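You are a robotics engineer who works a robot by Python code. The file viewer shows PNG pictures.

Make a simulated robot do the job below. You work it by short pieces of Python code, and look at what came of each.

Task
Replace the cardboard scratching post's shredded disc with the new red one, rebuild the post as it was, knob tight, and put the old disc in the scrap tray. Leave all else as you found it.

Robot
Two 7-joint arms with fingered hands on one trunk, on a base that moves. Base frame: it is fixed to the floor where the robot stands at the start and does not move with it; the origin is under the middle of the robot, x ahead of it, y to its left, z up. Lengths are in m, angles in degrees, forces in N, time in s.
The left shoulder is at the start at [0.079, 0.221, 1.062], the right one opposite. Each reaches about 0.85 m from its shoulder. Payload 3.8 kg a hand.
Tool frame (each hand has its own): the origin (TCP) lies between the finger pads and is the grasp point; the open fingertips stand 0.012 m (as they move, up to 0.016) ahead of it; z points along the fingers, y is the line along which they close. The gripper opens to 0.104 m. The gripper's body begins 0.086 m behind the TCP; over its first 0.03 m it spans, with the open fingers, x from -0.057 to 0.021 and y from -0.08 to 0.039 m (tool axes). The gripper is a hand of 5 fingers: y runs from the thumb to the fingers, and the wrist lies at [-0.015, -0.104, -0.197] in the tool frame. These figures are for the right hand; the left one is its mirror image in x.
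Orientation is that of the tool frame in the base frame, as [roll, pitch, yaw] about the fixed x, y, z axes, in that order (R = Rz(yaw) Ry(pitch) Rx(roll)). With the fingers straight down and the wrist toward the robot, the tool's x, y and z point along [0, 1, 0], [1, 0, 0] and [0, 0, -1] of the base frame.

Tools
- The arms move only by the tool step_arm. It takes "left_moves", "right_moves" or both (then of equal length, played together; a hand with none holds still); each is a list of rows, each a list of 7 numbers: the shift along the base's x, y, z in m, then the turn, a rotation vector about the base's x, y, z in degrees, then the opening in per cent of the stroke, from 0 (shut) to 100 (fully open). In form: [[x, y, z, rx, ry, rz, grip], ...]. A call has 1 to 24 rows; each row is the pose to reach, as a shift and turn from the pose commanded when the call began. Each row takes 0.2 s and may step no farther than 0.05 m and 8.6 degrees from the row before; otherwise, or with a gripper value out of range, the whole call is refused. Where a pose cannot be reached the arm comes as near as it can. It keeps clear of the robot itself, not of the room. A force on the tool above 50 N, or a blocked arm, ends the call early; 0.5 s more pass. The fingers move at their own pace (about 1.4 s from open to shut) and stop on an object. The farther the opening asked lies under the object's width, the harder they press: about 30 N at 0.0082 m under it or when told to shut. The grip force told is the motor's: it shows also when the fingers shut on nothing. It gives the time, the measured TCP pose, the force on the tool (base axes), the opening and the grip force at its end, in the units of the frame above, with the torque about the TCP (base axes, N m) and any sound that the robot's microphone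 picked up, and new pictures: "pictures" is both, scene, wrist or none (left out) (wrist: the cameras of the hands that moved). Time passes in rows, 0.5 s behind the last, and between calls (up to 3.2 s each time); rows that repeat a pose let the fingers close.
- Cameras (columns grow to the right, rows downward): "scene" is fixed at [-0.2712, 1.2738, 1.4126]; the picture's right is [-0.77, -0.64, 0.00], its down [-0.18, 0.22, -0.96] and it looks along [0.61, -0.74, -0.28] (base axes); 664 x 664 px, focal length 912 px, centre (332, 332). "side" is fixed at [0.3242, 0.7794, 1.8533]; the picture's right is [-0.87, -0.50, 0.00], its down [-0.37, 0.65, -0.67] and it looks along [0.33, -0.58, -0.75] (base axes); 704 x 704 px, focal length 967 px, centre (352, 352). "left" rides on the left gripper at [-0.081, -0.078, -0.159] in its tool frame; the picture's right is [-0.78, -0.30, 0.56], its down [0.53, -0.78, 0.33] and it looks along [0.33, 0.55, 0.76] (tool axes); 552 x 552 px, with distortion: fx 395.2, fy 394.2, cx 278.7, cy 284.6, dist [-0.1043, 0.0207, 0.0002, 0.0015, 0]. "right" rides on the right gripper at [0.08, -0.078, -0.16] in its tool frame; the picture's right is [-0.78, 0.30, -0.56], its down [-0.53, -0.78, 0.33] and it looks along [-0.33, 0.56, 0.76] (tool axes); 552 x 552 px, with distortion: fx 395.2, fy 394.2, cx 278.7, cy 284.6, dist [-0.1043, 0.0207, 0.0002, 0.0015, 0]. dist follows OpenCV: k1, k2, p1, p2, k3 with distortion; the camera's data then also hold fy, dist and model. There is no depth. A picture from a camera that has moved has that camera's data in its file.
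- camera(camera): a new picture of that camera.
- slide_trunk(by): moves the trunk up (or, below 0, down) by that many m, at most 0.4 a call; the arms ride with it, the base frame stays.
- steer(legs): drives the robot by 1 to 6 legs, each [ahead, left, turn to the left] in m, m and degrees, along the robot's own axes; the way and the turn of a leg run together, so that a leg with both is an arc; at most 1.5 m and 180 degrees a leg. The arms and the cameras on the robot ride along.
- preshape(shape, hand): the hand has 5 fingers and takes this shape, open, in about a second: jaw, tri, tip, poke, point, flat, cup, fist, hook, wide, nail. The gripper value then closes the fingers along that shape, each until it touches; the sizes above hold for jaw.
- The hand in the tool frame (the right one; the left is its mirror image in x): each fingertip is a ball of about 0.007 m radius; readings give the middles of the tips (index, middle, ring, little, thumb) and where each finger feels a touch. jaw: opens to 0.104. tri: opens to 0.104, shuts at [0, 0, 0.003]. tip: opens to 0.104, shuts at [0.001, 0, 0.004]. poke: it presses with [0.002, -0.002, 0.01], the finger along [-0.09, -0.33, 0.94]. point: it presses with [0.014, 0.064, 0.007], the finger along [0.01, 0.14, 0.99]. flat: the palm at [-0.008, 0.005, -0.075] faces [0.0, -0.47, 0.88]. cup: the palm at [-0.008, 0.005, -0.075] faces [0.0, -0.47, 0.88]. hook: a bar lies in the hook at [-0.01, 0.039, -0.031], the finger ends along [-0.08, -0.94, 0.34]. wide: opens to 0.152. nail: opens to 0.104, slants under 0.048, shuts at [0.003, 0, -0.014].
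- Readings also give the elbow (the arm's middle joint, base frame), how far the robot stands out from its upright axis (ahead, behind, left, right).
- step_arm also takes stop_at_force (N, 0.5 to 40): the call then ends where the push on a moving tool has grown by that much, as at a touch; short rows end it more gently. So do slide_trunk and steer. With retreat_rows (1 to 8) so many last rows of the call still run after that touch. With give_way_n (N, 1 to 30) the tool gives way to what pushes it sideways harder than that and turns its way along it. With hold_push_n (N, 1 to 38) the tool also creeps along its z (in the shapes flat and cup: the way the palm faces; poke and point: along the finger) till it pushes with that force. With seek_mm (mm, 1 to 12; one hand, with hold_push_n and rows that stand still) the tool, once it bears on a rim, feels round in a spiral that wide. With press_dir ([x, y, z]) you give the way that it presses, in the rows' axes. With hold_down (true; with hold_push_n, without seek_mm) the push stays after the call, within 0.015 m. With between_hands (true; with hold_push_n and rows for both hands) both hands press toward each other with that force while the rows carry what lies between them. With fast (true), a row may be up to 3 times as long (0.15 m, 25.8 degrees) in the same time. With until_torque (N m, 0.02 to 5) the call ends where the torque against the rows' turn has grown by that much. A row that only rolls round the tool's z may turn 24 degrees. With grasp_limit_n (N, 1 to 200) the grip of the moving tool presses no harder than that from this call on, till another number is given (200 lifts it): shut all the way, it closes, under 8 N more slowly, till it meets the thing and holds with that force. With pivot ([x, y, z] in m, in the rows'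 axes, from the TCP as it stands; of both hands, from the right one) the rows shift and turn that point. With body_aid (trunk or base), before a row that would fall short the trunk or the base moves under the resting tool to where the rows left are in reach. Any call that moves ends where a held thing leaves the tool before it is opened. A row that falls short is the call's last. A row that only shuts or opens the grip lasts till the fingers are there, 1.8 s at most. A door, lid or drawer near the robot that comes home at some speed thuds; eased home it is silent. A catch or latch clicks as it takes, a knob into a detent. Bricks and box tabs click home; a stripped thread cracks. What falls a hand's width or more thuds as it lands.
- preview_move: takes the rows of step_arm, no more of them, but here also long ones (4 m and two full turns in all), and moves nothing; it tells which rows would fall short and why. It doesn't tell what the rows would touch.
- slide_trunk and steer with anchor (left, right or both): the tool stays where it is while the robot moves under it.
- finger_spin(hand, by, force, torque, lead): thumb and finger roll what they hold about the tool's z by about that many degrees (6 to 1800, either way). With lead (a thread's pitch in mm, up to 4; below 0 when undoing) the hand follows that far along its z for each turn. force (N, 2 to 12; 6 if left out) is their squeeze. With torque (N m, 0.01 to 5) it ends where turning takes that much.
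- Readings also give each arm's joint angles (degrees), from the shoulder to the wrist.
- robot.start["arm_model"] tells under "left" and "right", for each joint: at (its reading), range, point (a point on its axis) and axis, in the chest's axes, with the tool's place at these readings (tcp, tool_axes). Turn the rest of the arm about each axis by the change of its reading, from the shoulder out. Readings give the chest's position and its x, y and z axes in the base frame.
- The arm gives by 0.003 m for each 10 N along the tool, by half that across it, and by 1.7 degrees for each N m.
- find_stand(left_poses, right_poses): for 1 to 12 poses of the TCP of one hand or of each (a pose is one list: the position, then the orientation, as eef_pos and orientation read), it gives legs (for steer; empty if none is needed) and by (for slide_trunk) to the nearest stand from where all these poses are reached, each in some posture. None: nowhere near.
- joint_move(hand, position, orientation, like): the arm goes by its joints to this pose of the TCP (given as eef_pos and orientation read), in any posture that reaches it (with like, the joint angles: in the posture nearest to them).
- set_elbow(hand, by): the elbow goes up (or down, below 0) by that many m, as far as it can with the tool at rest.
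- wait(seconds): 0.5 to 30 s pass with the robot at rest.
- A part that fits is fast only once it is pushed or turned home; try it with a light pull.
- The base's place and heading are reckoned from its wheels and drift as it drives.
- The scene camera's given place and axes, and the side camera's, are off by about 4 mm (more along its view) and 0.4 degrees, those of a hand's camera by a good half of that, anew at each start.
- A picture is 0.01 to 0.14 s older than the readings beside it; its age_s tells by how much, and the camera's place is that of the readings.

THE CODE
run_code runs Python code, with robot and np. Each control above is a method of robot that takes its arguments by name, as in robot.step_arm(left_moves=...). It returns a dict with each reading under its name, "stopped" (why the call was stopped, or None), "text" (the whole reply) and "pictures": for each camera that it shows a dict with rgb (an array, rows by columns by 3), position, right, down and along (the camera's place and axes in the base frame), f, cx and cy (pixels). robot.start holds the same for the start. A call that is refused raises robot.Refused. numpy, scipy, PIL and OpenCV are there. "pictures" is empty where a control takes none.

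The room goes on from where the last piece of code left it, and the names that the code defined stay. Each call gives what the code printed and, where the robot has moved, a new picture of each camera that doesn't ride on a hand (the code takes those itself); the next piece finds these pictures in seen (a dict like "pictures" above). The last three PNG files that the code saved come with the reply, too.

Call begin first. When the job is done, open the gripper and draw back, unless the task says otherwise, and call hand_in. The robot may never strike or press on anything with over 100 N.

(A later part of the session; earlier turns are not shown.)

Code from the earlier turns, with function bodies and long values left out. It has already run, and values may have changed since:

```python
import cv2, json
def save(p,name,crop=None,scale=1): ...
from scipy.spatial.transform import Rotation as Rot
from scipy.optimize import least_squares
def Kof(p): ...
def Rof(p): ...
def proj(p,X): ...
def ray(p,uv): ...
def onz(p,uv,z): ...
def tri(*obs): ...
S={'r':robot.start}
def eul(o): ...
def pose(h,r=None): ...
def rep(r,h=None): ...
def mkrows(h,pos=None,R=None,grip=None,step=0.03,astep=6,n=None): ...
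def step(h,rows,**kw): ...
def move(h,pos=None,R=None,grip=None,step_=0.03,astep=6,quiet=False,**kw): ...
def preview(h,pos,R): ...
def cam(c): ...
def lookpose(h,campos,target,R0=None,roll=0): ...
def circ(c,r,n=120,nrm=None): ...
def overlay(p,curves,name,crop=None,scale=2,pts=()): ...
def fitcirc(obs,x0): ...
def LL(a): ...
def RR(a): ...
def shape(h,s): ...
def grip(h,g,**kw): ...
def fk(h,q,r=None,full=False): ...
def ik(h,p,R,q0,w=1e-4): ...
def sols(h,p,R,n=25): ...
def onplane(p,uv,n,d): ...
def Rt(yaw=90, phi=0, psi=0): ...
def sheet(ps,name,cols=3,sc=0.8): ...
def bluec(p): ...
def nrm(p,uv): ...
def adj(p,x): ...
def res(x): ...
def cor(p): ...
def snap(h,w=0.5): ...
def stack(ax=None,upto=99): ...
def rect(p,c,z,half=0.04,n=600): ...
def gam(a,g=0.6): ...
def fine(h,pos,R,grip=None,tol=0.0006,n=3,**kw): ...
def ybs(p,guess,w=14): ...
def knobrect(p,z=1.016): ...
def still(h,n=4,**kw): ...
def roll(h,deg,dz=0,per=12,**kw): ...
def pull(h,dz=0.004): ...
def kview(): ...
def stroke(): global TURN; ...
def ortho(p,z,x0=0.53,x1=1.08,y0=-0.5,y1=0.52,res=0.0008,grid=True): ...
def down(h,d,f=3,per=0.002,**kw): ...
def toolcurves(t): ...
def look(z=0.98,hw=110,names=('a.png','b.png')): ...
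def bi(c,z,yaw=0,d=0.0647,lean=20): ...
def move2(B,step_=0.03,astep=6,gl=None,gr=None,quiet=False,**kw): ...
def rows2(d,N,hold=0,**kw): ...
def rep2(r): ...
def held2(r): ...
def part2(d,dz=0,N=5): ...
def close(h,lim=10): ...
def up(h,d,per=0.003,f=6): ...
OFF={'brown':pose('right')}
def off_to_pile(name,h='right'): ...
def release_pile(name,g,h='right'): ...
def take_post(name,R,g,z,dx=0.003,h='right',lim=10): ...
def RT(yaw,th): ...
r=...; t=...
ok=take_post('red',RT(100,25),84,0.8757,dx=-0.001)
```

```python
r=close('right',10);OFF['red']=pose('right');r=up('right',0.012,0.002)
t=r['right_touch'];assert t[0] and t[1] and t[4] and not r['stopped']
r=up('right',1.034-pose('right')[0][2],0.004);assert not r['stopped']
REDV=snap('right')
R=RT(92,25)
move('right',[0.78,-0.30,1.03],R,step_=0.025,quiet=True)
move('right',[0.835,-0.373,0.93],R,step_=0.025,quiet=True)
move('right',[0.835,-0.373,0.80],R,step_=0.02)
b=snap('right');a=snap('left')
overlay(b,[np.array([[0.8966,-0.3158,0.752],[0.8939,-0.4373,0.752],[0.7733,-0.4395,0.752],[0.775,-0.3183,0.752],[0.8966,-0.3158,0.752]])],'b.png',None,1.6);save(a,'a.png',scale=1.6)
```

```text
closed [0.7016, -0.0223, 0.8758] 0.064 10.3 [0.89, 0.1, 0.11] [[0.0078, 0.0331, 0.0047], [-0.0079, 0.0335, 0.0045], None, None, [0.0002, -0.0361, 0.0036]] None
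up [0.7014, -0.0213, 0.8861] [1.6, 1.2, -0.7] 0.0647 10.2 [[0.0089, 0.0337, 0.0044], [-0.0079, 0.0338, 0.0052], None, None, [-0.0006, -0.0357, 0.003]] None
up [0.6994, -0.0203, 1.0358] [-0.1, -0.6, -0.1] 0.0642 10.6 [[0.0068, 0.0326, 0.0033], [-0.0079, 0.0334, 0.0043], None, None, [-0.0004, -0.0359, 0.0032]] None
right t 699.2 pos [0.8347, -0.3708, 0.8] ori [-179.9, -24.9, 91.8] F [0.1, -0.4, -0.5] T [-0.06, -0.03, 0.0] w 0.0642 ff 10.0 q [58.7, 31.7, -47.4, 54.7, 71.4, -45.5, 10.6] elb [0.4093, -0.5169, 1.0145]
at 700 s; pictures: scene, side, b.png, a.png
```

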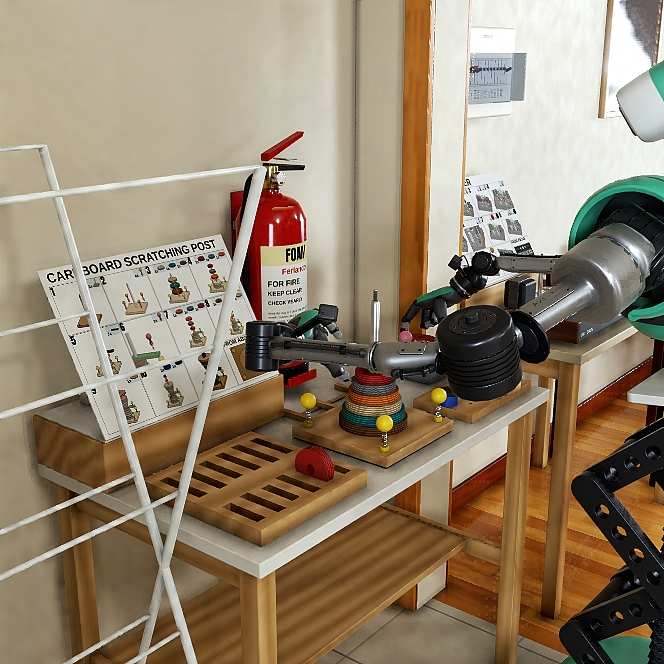

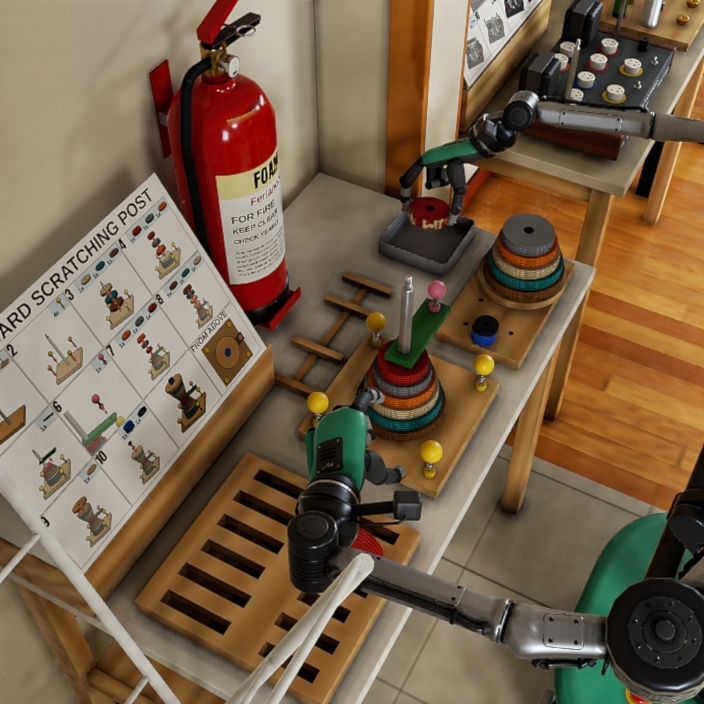

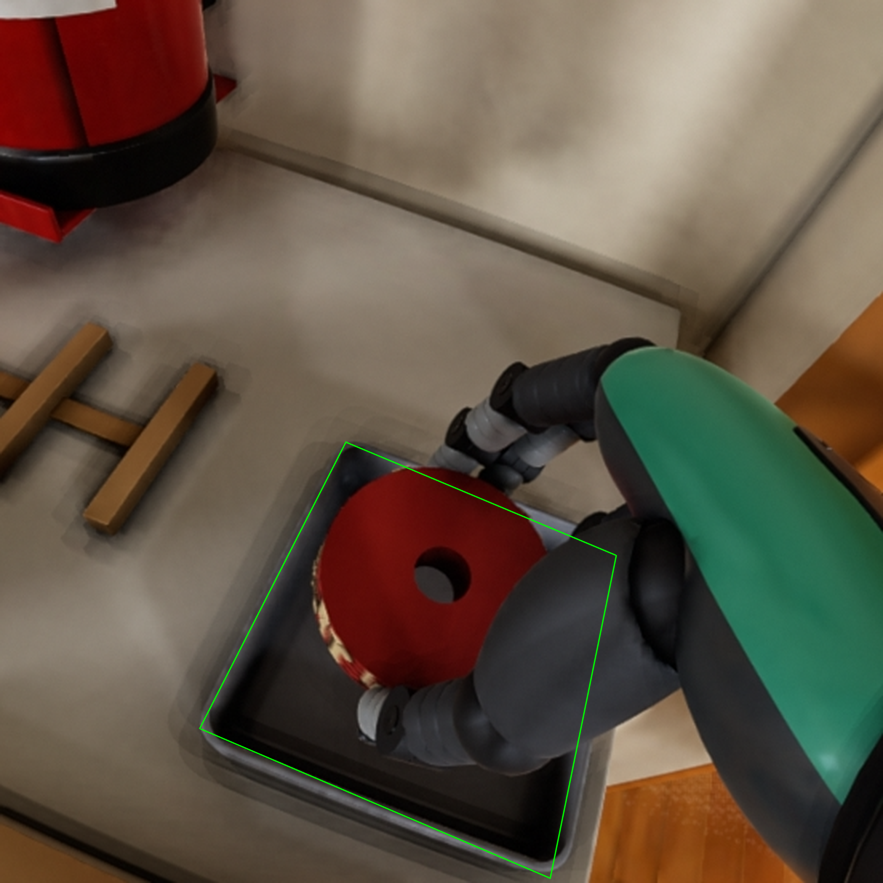

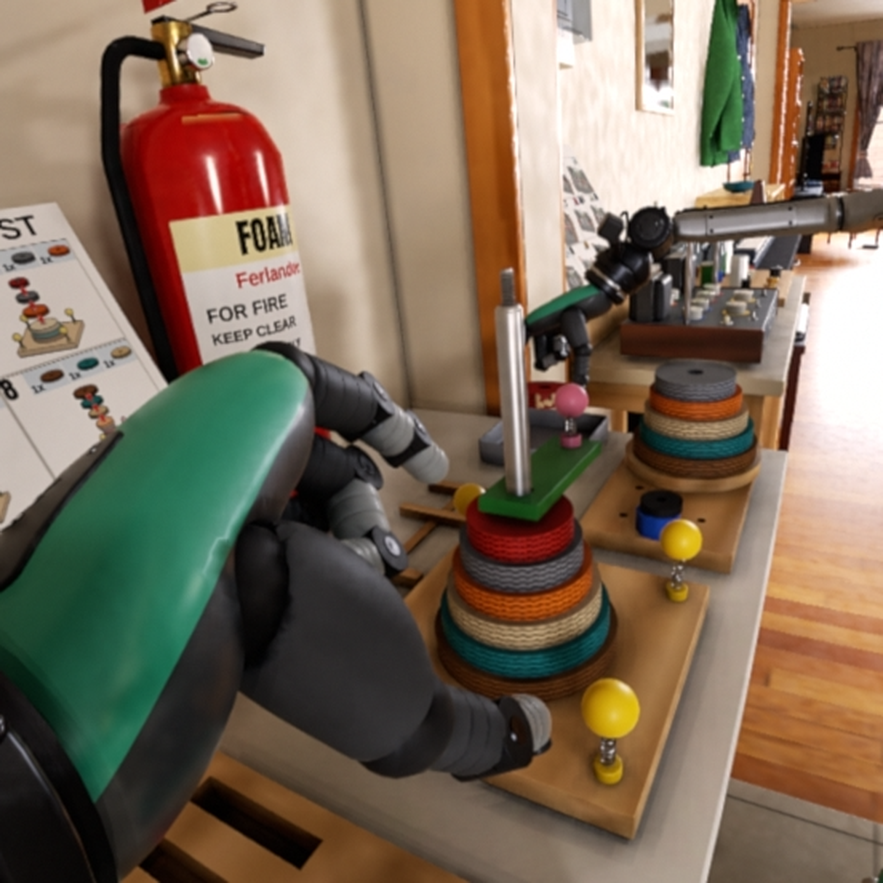

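```python
fine('right',np.array([0.833,-0.372,0.775]),R)
r=down('right',0.042,f=2.5);print(r.get('right_touch'),r['right_fingertips'])
b=snap('right');save(b,'b.png',scale=1.6)
```

```text
right t 706.6 pos [0.8352, -0.3735, 0.7412] ori [-180.0, -24.9, 91.8] F [0.3, -0.2, 1.0] T [-0.03, -0.07, 0.01] w 0.0643 ff 10.2 q [57.0, 25.3, -45.2, 41.7, 75.3, -40.2, -1.6] elb [0.4146, -0.4885, 0.9998]
STOPPED: stopped in row 20 (right hand): the force on the tool changed by as much as was asked; the commanded pose now lies on the row's line, as far along as the tool got
[[0.0067, 0.0313, 0.0041], [-0.0093, 0.0334, 0.0058], None, None, [-0.0002, -0.0374, 0.003]] [[0.0077, 0.0366, 0.0038], [-0.0095, 0.0366, 0.004], [-0.0251, -0.0045, -0.0661], [-0.0363, -0.0062, -0.0715], [-0.0001, -0.0423, 0.0024]]
at 707 s; pictures: scene, side, b.png
```

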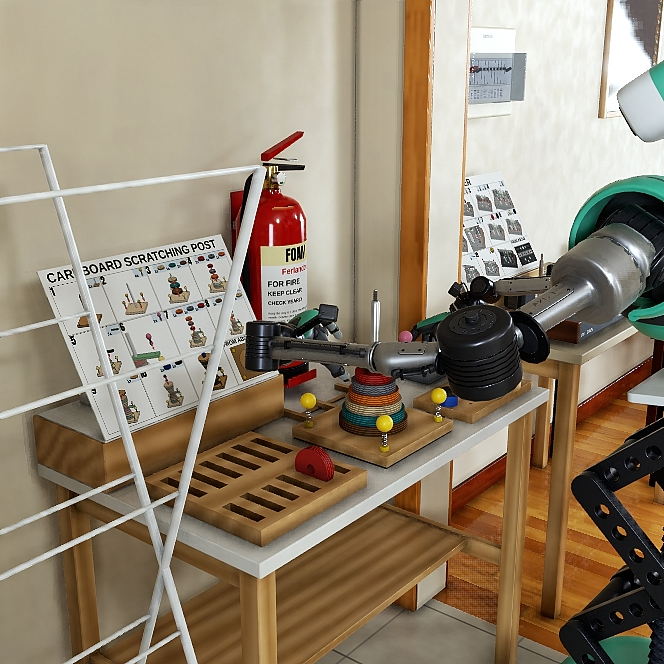

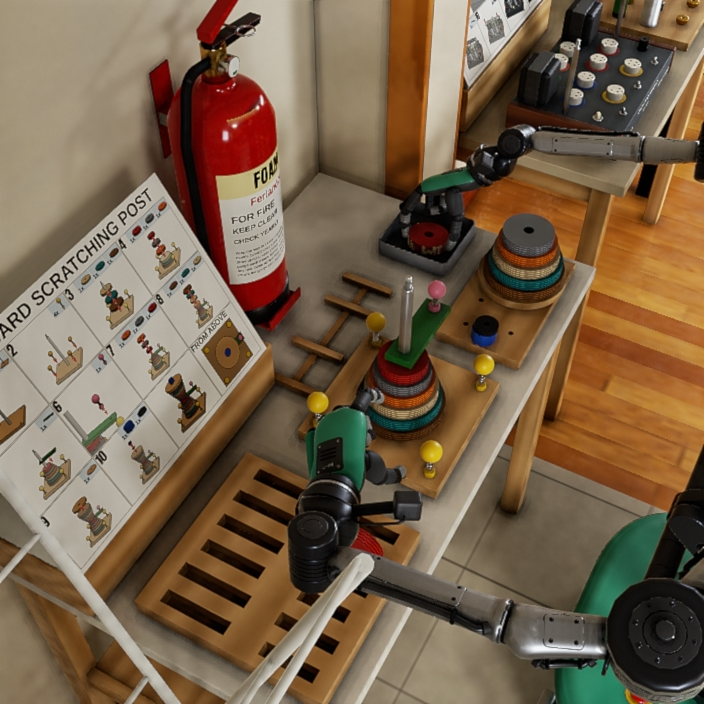

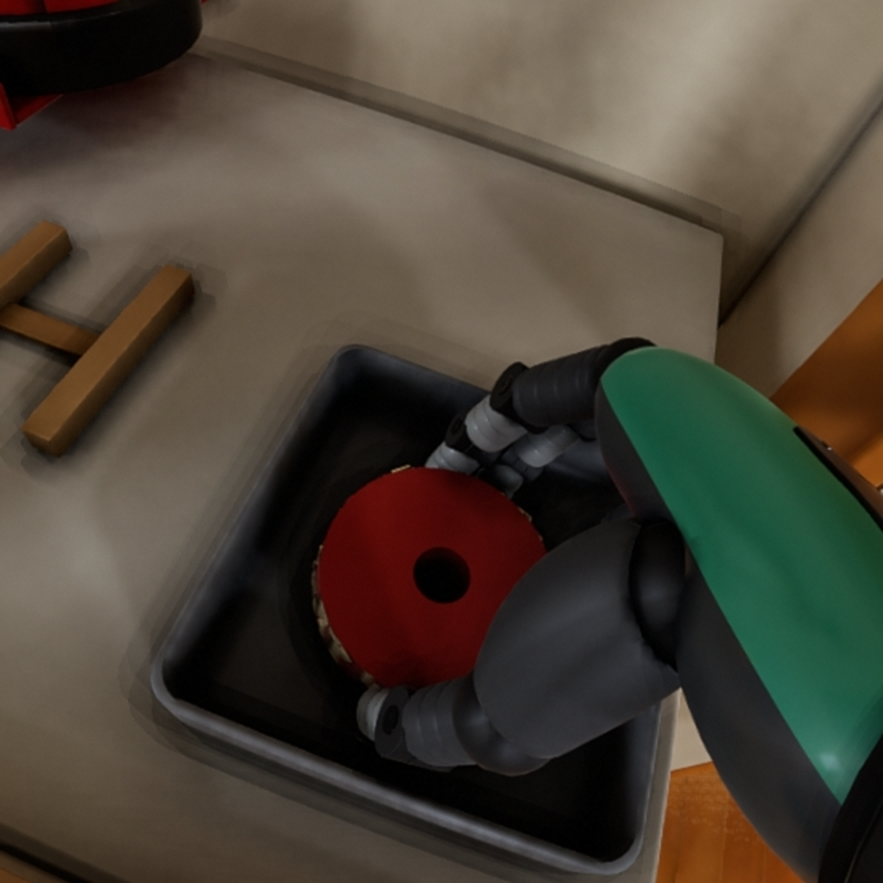

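```python
grip('right',74)
r=up('right',0.045,0.005,f=4)
move('right',[0.83,-0.37,0.93],R,quiet=True)
tb=snap('right')
move('right',[0.68,-0.28,1.03],RT(95,15),quiet=True)
move('left',[0.62,0.22,0.96],Rt(60,15),quiet=True)
move('left',[0.635,0.225,0.88],Rt(90))
a1=snap('left')
move('left',[0.635,0.27,0.88],Rt(50,25))
a2=snap('left')
save(gam(tb['rgb'],0.7),'c.png',scale=1.3);save(a1,'a.png',scale=2);save(a2,'b.png',scale=2)
```

```text
up [0.8358, -0.3749, 0.7848] [0.8, 0.1, 0.2] 0.0777 0.2 None None
left t 718.5 pos [0.6366, 0.2233, 0.8798] ori [-179.7, 0.4, 90.0] F [-0.4, 0.2, -0.3] T [0.03, -0.01, -0.02] w 0.0723 ff 0.0 q [-18.7, 100.3, 6.6, 113.5, 65.3, -37.2, 42.7] elb [0.2435, 0.3487, 1.1974]
left t 720.9 pos [0.635, 0.2713, 0.8782] ori [162.9, 18.7, 47.2] F [0.4, -0.8, -0.8] T [-0.02, 0.02, 0.01] w 0.0723 ff 0.0 q [22.7, 71.6, -18.1, 72.6, 129.7, -67.0, -60.0] elb [0.248, 0.3368, 1.0703]
at 721 s; pictures: scene, side, c.png, a.png, b.png
```

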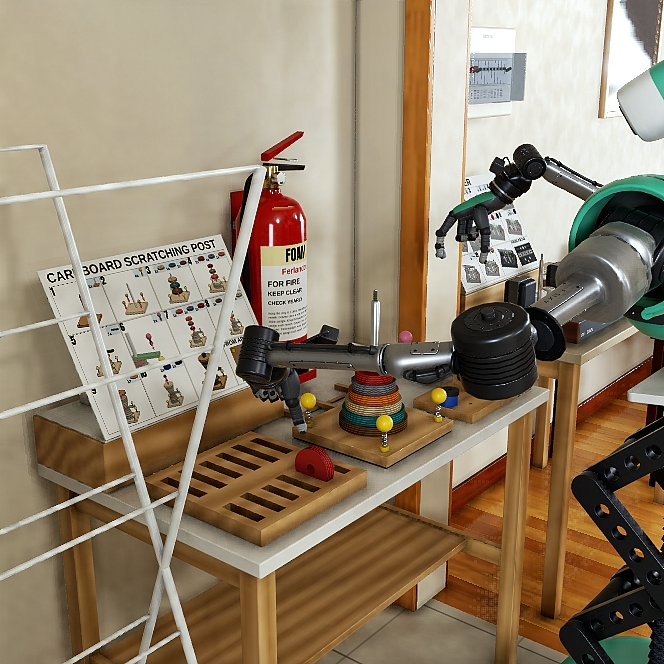

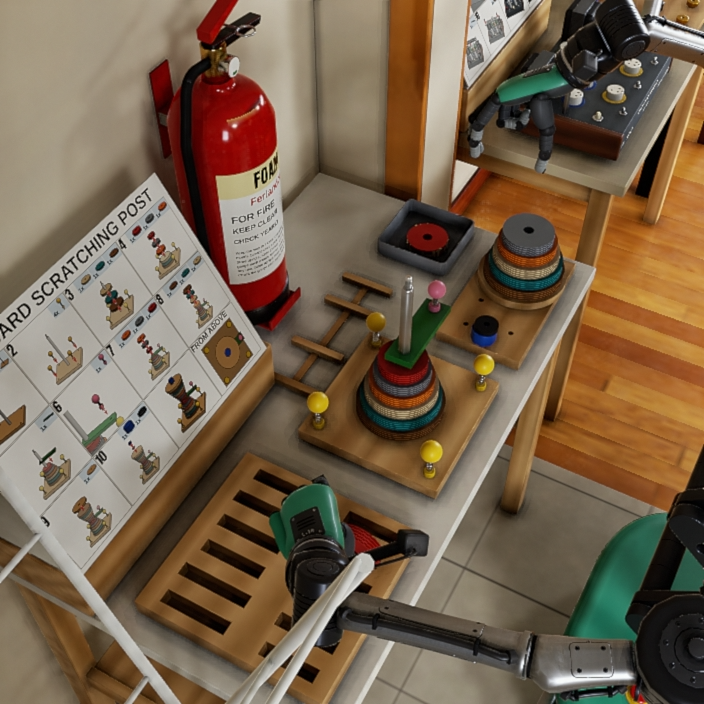

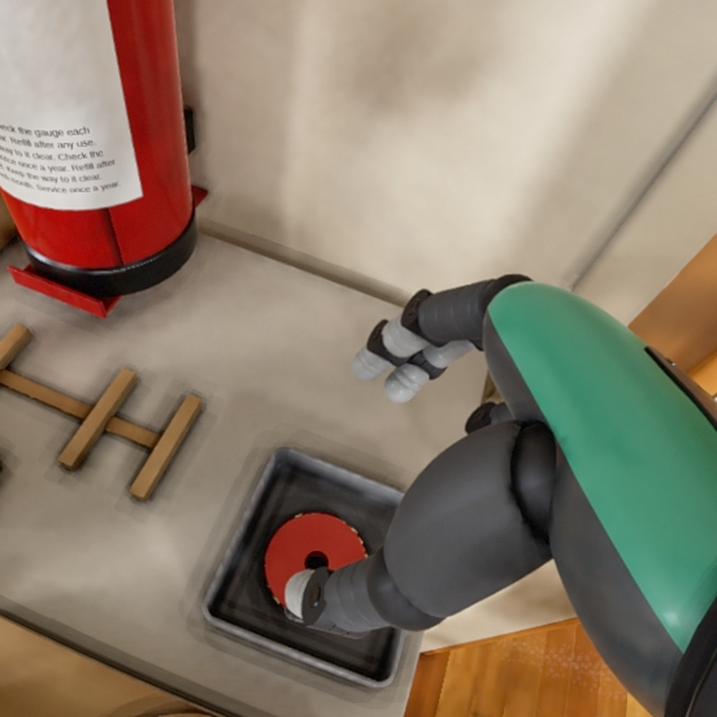

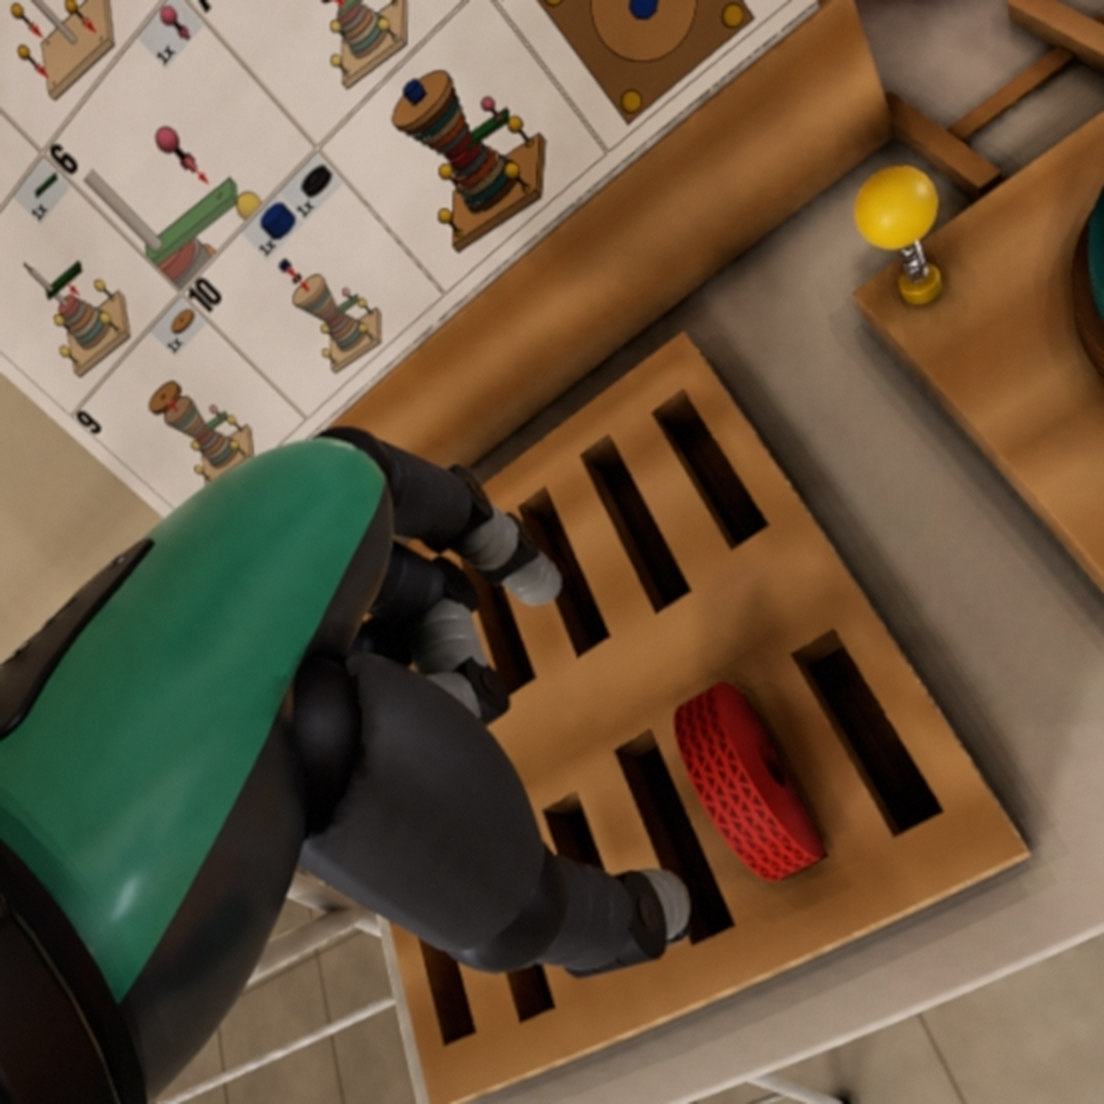

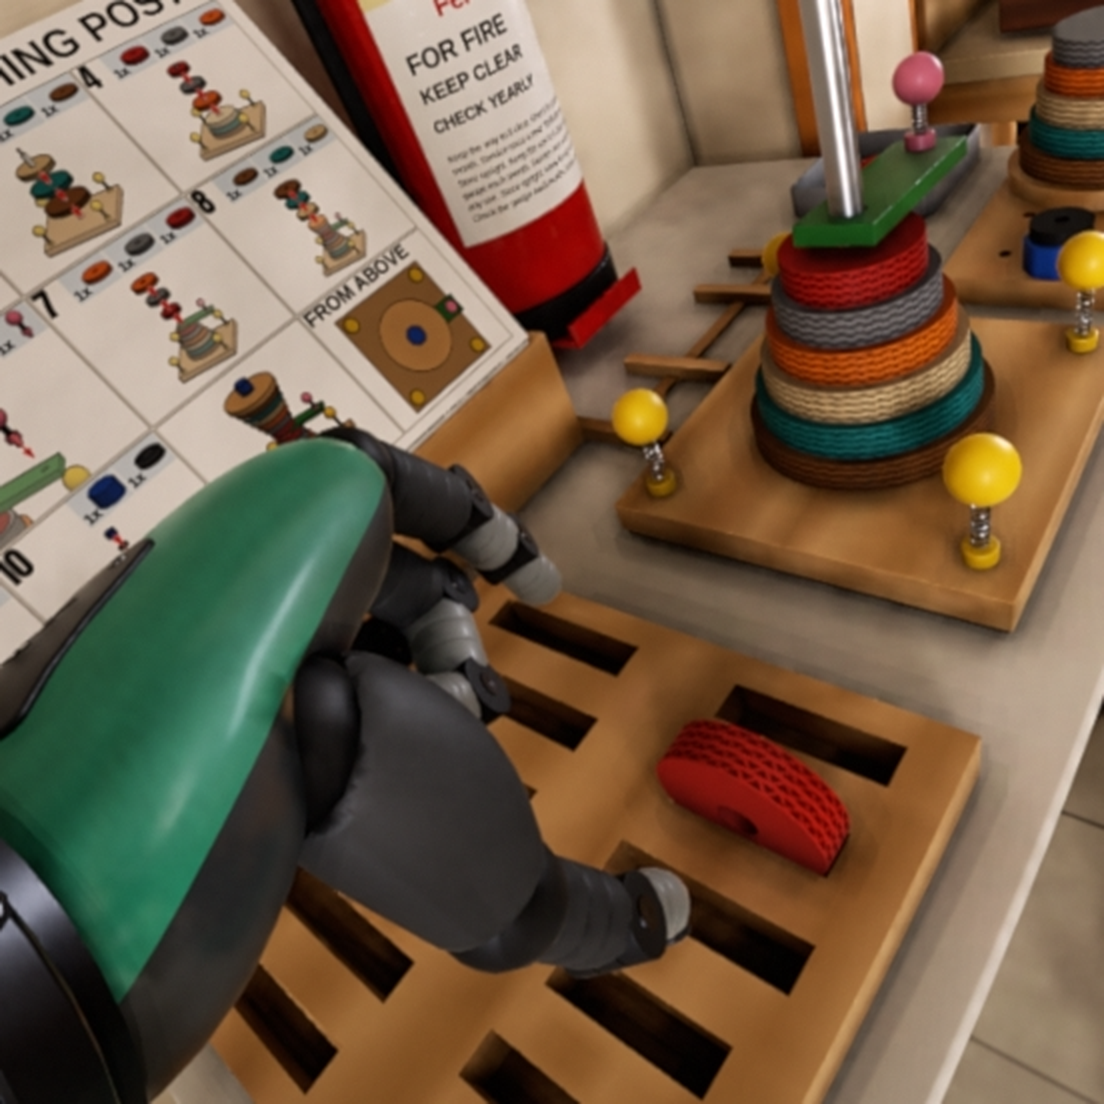

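```python
for u,v in [((1029,853),(981,738)),((942,812),(907,746)),((835,630),(738,685)),((896,833),(889,784)),((733,925),(815,946)),((651,730),(625,841))]:
    print(tri((a1,np.array(u)/2),(a2,np.array(v)/2)))
def redmask(p,c,rad):
    a=p['rgb'].astype(int);m=((a[...,0]>2.3*a[...,1])&(a[...,0]>50)).astype(np.uint8)
    uv=proj(p,c)[0];yy,xx=np.mgrid[:552,:552];m[np.hypot(xx-uv[0],yy-uv[1])>rad]=0
    m=cv2.morphologyEx(m,cv2.MORPH_OPEN,np.ones((3,3),np.uint8));n,l,st,cc=cv2.connectedComponentsWithStats(m);k=1+np.argmax(st[1:,4])
    return cv2.convexHull(np.argwhere(l==k)[:,::-1].astype(np.float32)).reshape(-1,2)
def disc_pts(c,n,r=0.035,t=0.018):
    n=np.array(n)/np.linalg.norm(n);return [circ(np.array(c)+s*n*t/2,r,90,n) for s in (-1,1)]
ang=np.linspace(0,2*np.pi,48,endpoint=False);DD=np.stack([np.cos(ang),np.sin(ang)])
HU=[redmask(p,[0.64,0.215,0.775],70) for p in (a1,a2)]
def res(x):
    P_=np.vstack(disc_pts(x[:3],[x[3],1,x[4]],x[5]));P_=P_[P_[:,2]>0.7585]
    return np.concatenate([(proj(p,P_)@DD).max(0)-(h@DD).max(0)-0.3 for p,h in zip((a1,a2),HU)])
s=least_squares(res,[0.64,0.215,0.765,0,0,0.035],x_scale=[1e-3]*3+[.02,.02,1e-3],diff_step=None,loss='soft_l1');print(s.x,np.abs(s.fun).mean())
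ND=s.x
overlay(a1,disc_pts(ND[:3],[ND[3],1,ND[4]],ND[5]),'a.png',(300,310,460,470),5)
overlay(a2,disc_pts(ND[:3],[ND[3],1,ND[4]],ND[5]),'b.png',(300,310,460,470),5)
```

```text
(array([0.5768, 0.1553, 0.7469]), [[0.1, 0.1], [-0.1, -0.0]])
(array([0.5986, 0.1722, 0.7507]), [[0.4, 0.5], [-0.5, -0.1]])
(array([0.6734, 0.173 , 0.7481]), [[0.5, 0.6], [-0.6, -0.2]])
(array([0.5987, 0.189 , 0.7488]), [[0.8, 1.0], [-1.1, -0.3]])
(array([0.5937, 0.2558, 0.7499]), [[0.4, 0.7], [-0.8, -0.3]])
(array([0.6748, 0.2572, 0.7486]), [[0.5, 0.6], [-0.7, -0.3]])
Traceback (most recent call last):
  File "code60", line 16, in <module>
    s=least_squares(res,[0.64,0.215,0.765,0,0,0.035],x_scale=[1e-3]*3+[.02,.02,1e-3],diff_step=None,loss='soft_l1');print(s.x,np.abs(s.fun).mean())
  File "code60", line 15, in res
    return np.concatenate([(proj(p,P_)@DD).max(0)-(h@DD).max(0)-0.3 for p,h in zip((a1,a2),HU)])
                           ~~~~~~~~~~~~~~~~~~~^^^
ValueError: zero-size array to reduction operation maximum which has no identity
at 721 s; pictures: none, as the robot has not moved
```

```python
def res(x):
    P_=np.vstack(disc_pts(x[:3],[x[3],1,x[4]],0.035)); P_[:,2]=np.maximum(P_[:,2],0.749)
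    return np.concatenate([(proj(p,P_)@DD).max(0)-(h@DD).max(0)-0.3 for p,h in zip((a1,a2),HU)])
s=least_squares(res,[0.636,0.219,0.758,0,0],bounds=([0.62,0.2,0.745,-.2,-.3],[0.65,0.24,0.78,.2,.3]),x_scale=[1e-3]*3+[.02,.02],loss='soft_l1');print(s.x,np.abs(s.fun).mean())
ND=s.x
overlay(a1,disc_pts(ND[:3],[ND[3],1,ND[4]]),'a.png',(300,310,460,470),5)
overlay(a2,disc_pts(ND[:3],[ND[3],1,ND[4]]),'b.png',(300,310,460,470),5)
```

```text
[ 0.6355  0.2237  0.763  -0.0194 -0.0009] 0.42574663555507786
at 721 s; pictures: a.png, b.png
```

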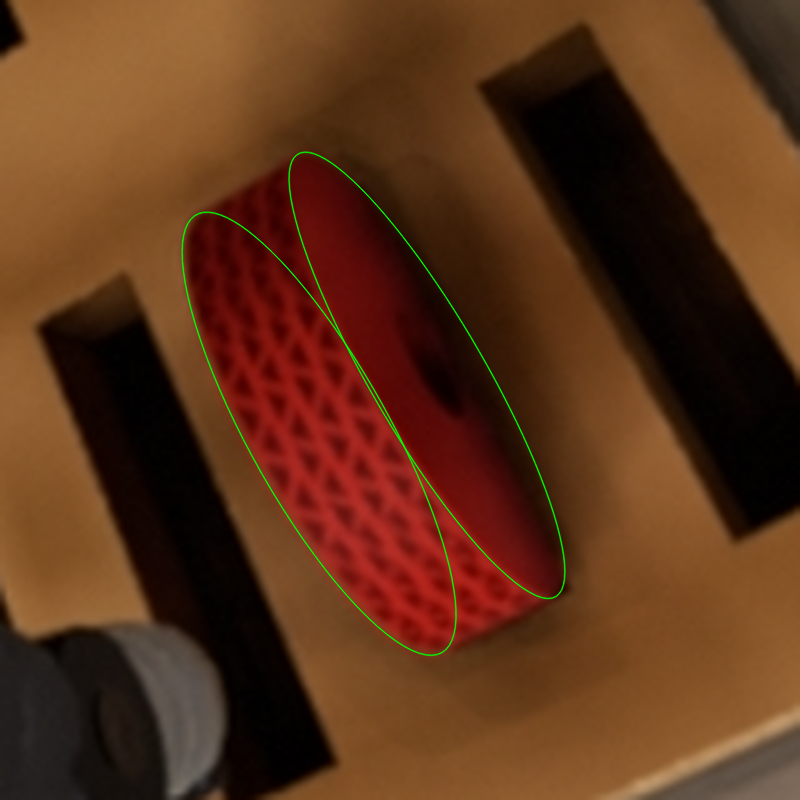

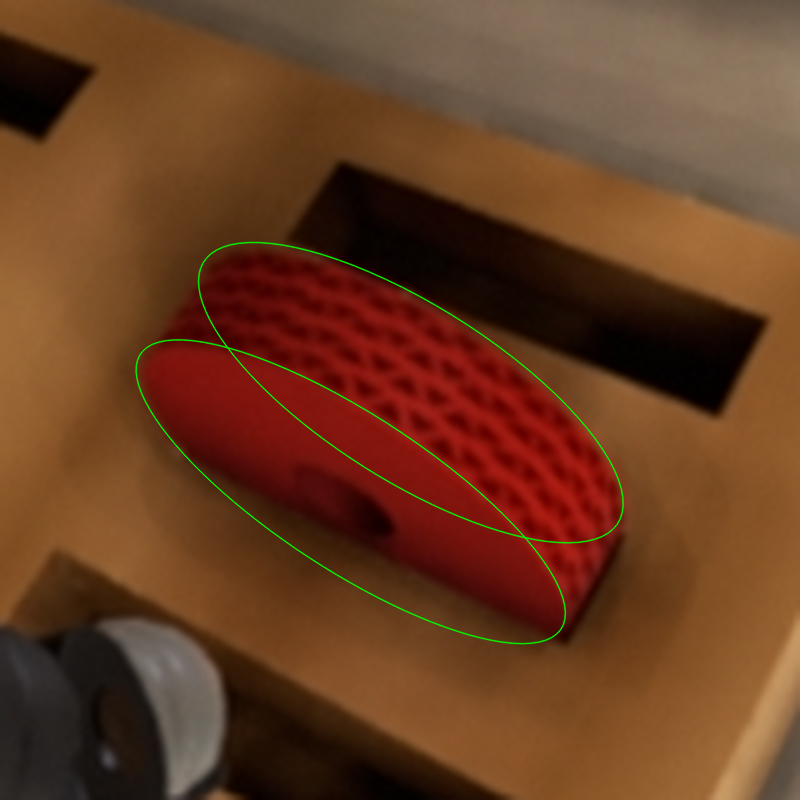

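```python
Rpin=eul([180,0,1]); ppin=np.array([0.6355,0.2237,0.786])
gam_=20
Rho=Rot.from_euler('z',gam_,degrees=True)*Rot.from_euler('x',-90,degrees=True)*eul([180,0,0])
print(Rho.as_matrix().round(2))
DC=np.array([0.59,0.11,1.0]); pho=DC-Rho.apply([0,0,0.023])
q=S['r']['left_joint angles']
for p_,R_ in [(ppin+[0,0,0.06],Rpin),(ppin,Rpin),(np.array([0.59,0.14,1.0]),Rpin),(pho,Rot.from_euler('z',10,degrees=True)*Rot.from_euler('x',-45,degrees=True)*Rpin),(pho,Rho)]:
    q,e=ik('left',p_,R_,q);print(np.round(q),round(e,3),fk('left',q,full=True)[2][[3,5]].ravel())
for mg,q,e in sols('left',pho,Rho,20)[:6]: print(round(mg),np.round(q),e)
q,e=ik('right',DC+[0,0,0.006],RT(110,25),S['r']['right_joint angles']);print(np.round(q),e)
```

```text
[[ 0.94  0.    0.34]
 [ 0.34 -0.   -0.94]
 [ 0.    1.   -0.  ]]
[ 47.  59. -35.  71. 102. -90. -89.] 0.0 [0.3205 0.3014 1.05   0.6486 0.3284 1.0432]
[ 45.  55. -37.  64. 100. -86. -95.] 0.0 [0.3252 0.2889 1.0308 0.6487 0.3284 0.9832]
[ 53.  68. -30.  99. 111. -94. -61.] 0.0 [0.3016 0.3254 1.0925 0.6032 0.2447 1.1972]
[ 14.  50.  12.  93. 130. -88. -71.] 0.0 [0.2435 0.29   0.9844 0.558  0.3442 1.0654]
[  9.  24.  21.  84. 149. -89. -85.] 0.0 [0.2278 0.1885 0.8992 0.5288 0.3221 0.8956]
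32 [ 3. 43.  4. 84. -9. 83. 78.] [0.2093 0.2608 0.9469]
32 [  6.  59. -14.  84.  12.  83.  63.] [0.2185 0.3084 1.0052]
26 [  9.  23.  22.  84. -32.  89.  95.] [0.2288 0.1863 0.8983]
25 [ 38.  75. -65.  84.  34.  90.  47.] [0.2571 0.3363 1.0812]
24 [ 42.  75. -69.  84.  35.  91.  46.] [0.2598 0.3368 1.0849]
22 [ 57.  76. -88.  84.  39.  93.  43.] [0.27   0.3376 1.0986]
[ 75.  -7. -67.  87.  41. -76.  70.] 3.5454768444097976e-05
at 721 s; pictures: none, as the robot has not moved
```

```python
shape('left','tri');grip('left',36)
move('left',ppin+[0,0,0.07],Rpin)
fine('left',ppin+[0,0,0.035],Rpin)
r=down('left',0.034,f=3);print(r.get('left_touch'))
a=snap('left')
overlay(a,disc_pts(ND[:3],[ND[3],1,ND[4]]),'a.png',(200,230,460,490),3.5)
```

```text
left t 726.7 pos [0.6348, 0.2238, 0.8572] ori [-179.8, 0.0, 1.2] F [-0.6, -0.1, 0.0] T [0.01, 0.02, 0.02] w 0.0365 ff 0.0 q [46.9, 58.7, -32.5, 72.2, 100.9, -91.6, -87.0] elb [0.3169, 0.3025, 1.0499]
left t 732.4 pos [0.6364, 0.2241, 0.7856] ori [179.9, 0.0, 0.9] F [0.4, -0.2, 0.3] T [0.0, 0.0, 0.04] w 0.0365 ff 0.1 q [43.6, 53.7, -33.9, 64.4, 97.9, -87.1, -94.6] elb [0.3274, 0.2861, 1.0236]
None
at 733 s; pictures: scene, side, a.png
```

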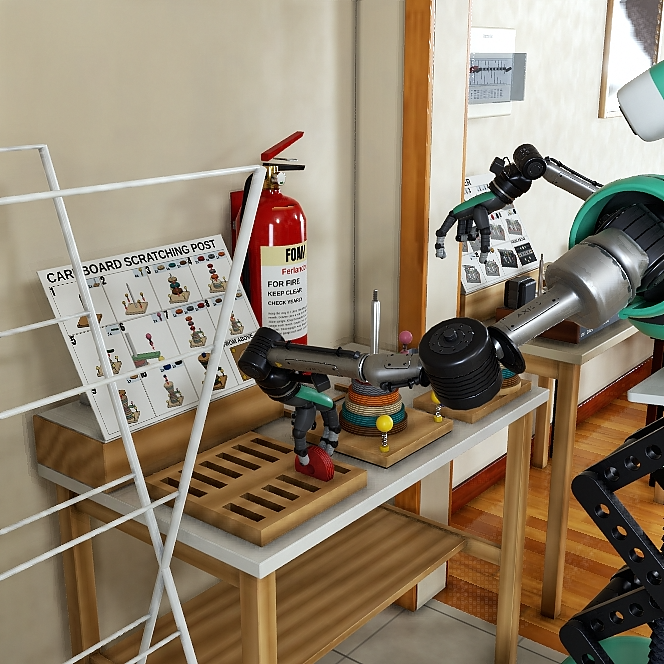

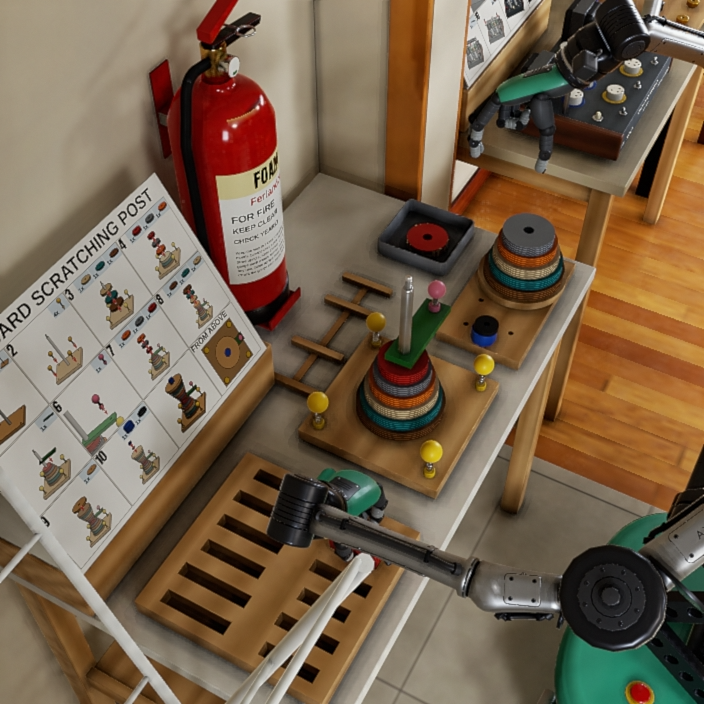

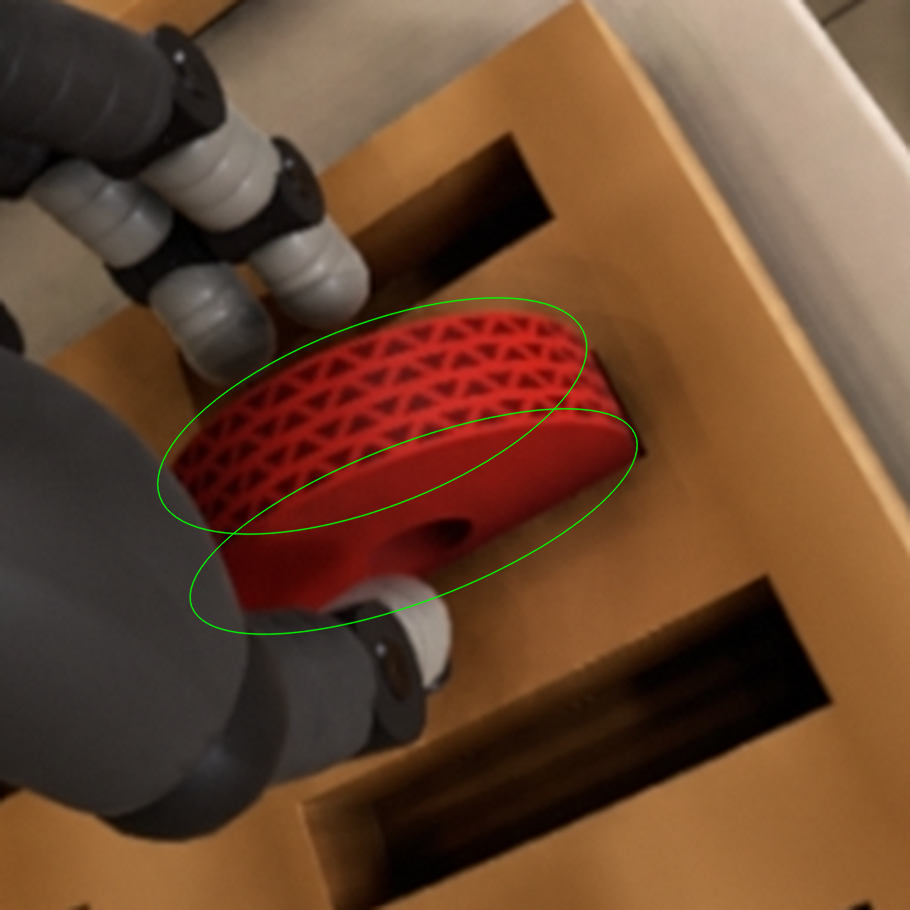

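```python
r=close('left',10);r=up('left',0.05,0.003,f=5)
t=r['left_touch'];assert t[0] and t[1] and t[4] and not r['stopped']
move('left',[0.60,0.18,0.92],Rpin,quiet=True)
move('left',[0.58,0.135,1.0],Rpin)
move('left',pho,Rot.from_euler('z',10,degrees=True)*Rot.from_euler('x',-45,degrees=True)*Rpin,astep=5)
r=move('left',pho,Rho,astep=5);print(r['left_touch'])
a=snap('left');save(a,'a.png',scale=1.6)
```

```text
closed [0.6363, 0.2242, 0.7855] 0.0151 10.0 [-0.13, 0.31, -0.16] [[-0.0094, 0.0086, 0.004], [0.008, 0.0077, 0.003], None, None, [-0.0009, -0.0104, 0.0035]] None
up [0.6337, 0.2246, 0.836] [0.6, 0.6, -0.2] 0.0151 9.9 [[-0.0086, 0.0077, 0.0039], [0.008, 0.0077, 0.0035], None, None, [-0.0009, -0.0102, 0.0031]] None
left t 742.6 pos [0.5809, 0.1333, 0.9978] ori [-180.0, 0.0, 1.0] F [-0.2, 0.0, 0.9] T [0.01, 0.03, 0.0] w 0.0151 ff 9.8 q [50.0, 68.7, -27.3, 101.7, 111.3, -92.8, -60.2] elb [0.2961, 0.3304, 1.0903]
left t 745.1 pos [0.5808, 0.1319, 1.0033] ori [134.8, 0.9, 10.6] F [-0.2, -0.5, 0.2] T [0.0, 0.02, 0.02] w 0.0134 ff 10.1 q [10.0, 64.5, 3.6, 93.4, 145.2, -79.1, -80.0] elb [0.2295, 0.3251, 1.0421]
left t 747.5 pos [0.5835, 0.1324, 0.9983] ori [90.3, 0.2, 20.1] F [0.1, -0.3, 0.5] T [-0.01, -0.01, 0.01] w 0.0138 ff 9.7 q [9.1, 22.1, 22.9, 84.4, 146.5, -89.6, -84.1] elb [0.2326, 0.1805, 0.8961]
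[[-0.0097, 0.0093, 0.0045], [0.009, 0.0083, 0.0038], None, None, [0.0001, -0.0094, 0.0025]]
at 748 s; pictures: scene, side, a.png
```

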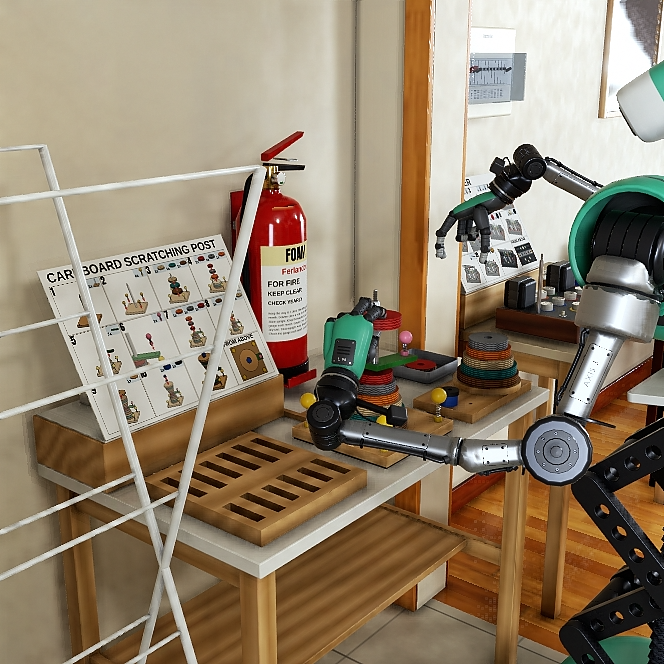

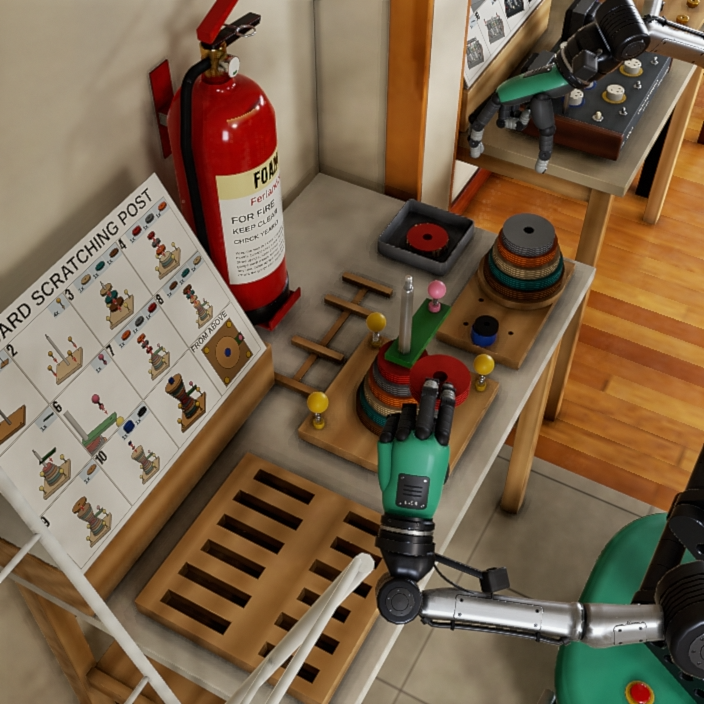

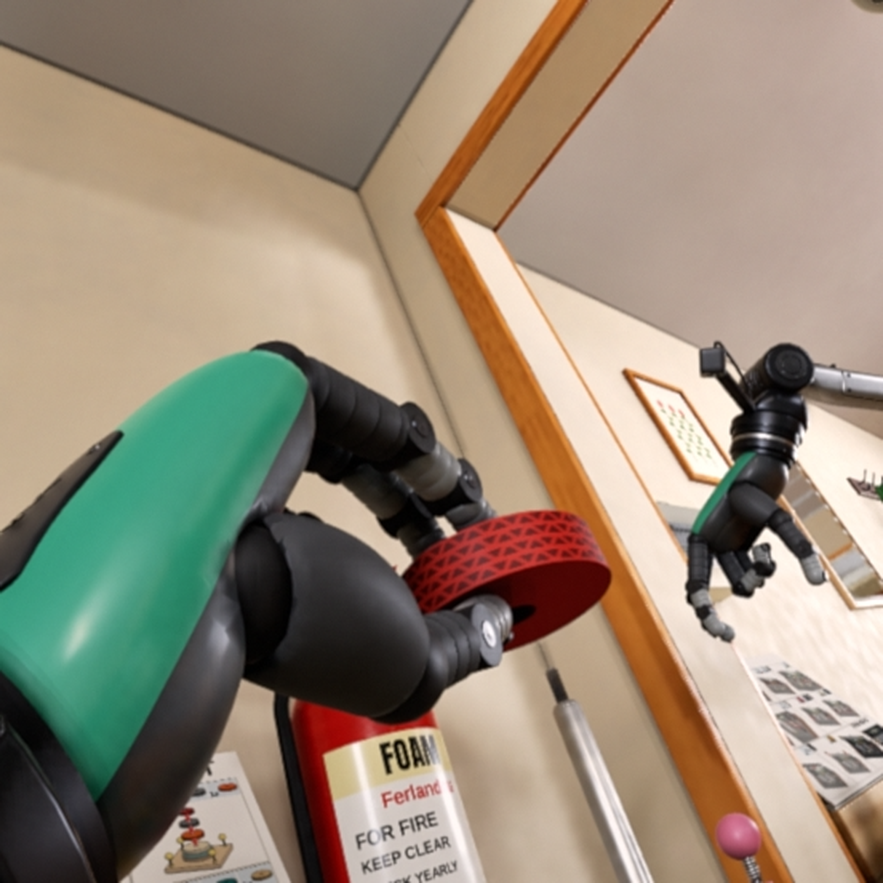

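```python
Rg=RT(110,25)
grip('right',86)
move('right',[0.62,-0.10,1.09],Rg,quiet=True)
move('right',DC+[0.008,-0.025,0.07],Rg)
b=snap('right');a=snap('left')
pL,RL=pose('left');c0=pL+RL.apply([0,-0.0005,0.0225]);print(c0,RL.apply([0,1,0]))
overlay(b,disc_pts(c0,RL.apply([0,1,0])),'b.png',(60,220,360,520),3.2)
overlay(a,disc_pts(c0,RL.apply([0,1,0])),'a.png',(220,260,420,460),4)
```

```text
right t 752.6 pos [0.599, 0.0823, 1.073] ori [179.9, -25.1, 110.1] F [-0.9, 0.9, 0.5] T [0.02, 0.02, 0.01] w 0.0902 ff 0.1 q [86.5, -2.1, -65.6, 88.6, 52.8, -77.5, 71.4] elb [0.4844, -0.3425, 1.1177]
[0.5904 0.1097 0.9979] [ 0.0051 -0.0037  1.    ]
at 754 s; pictures: scene, side, b.png, a.png
```

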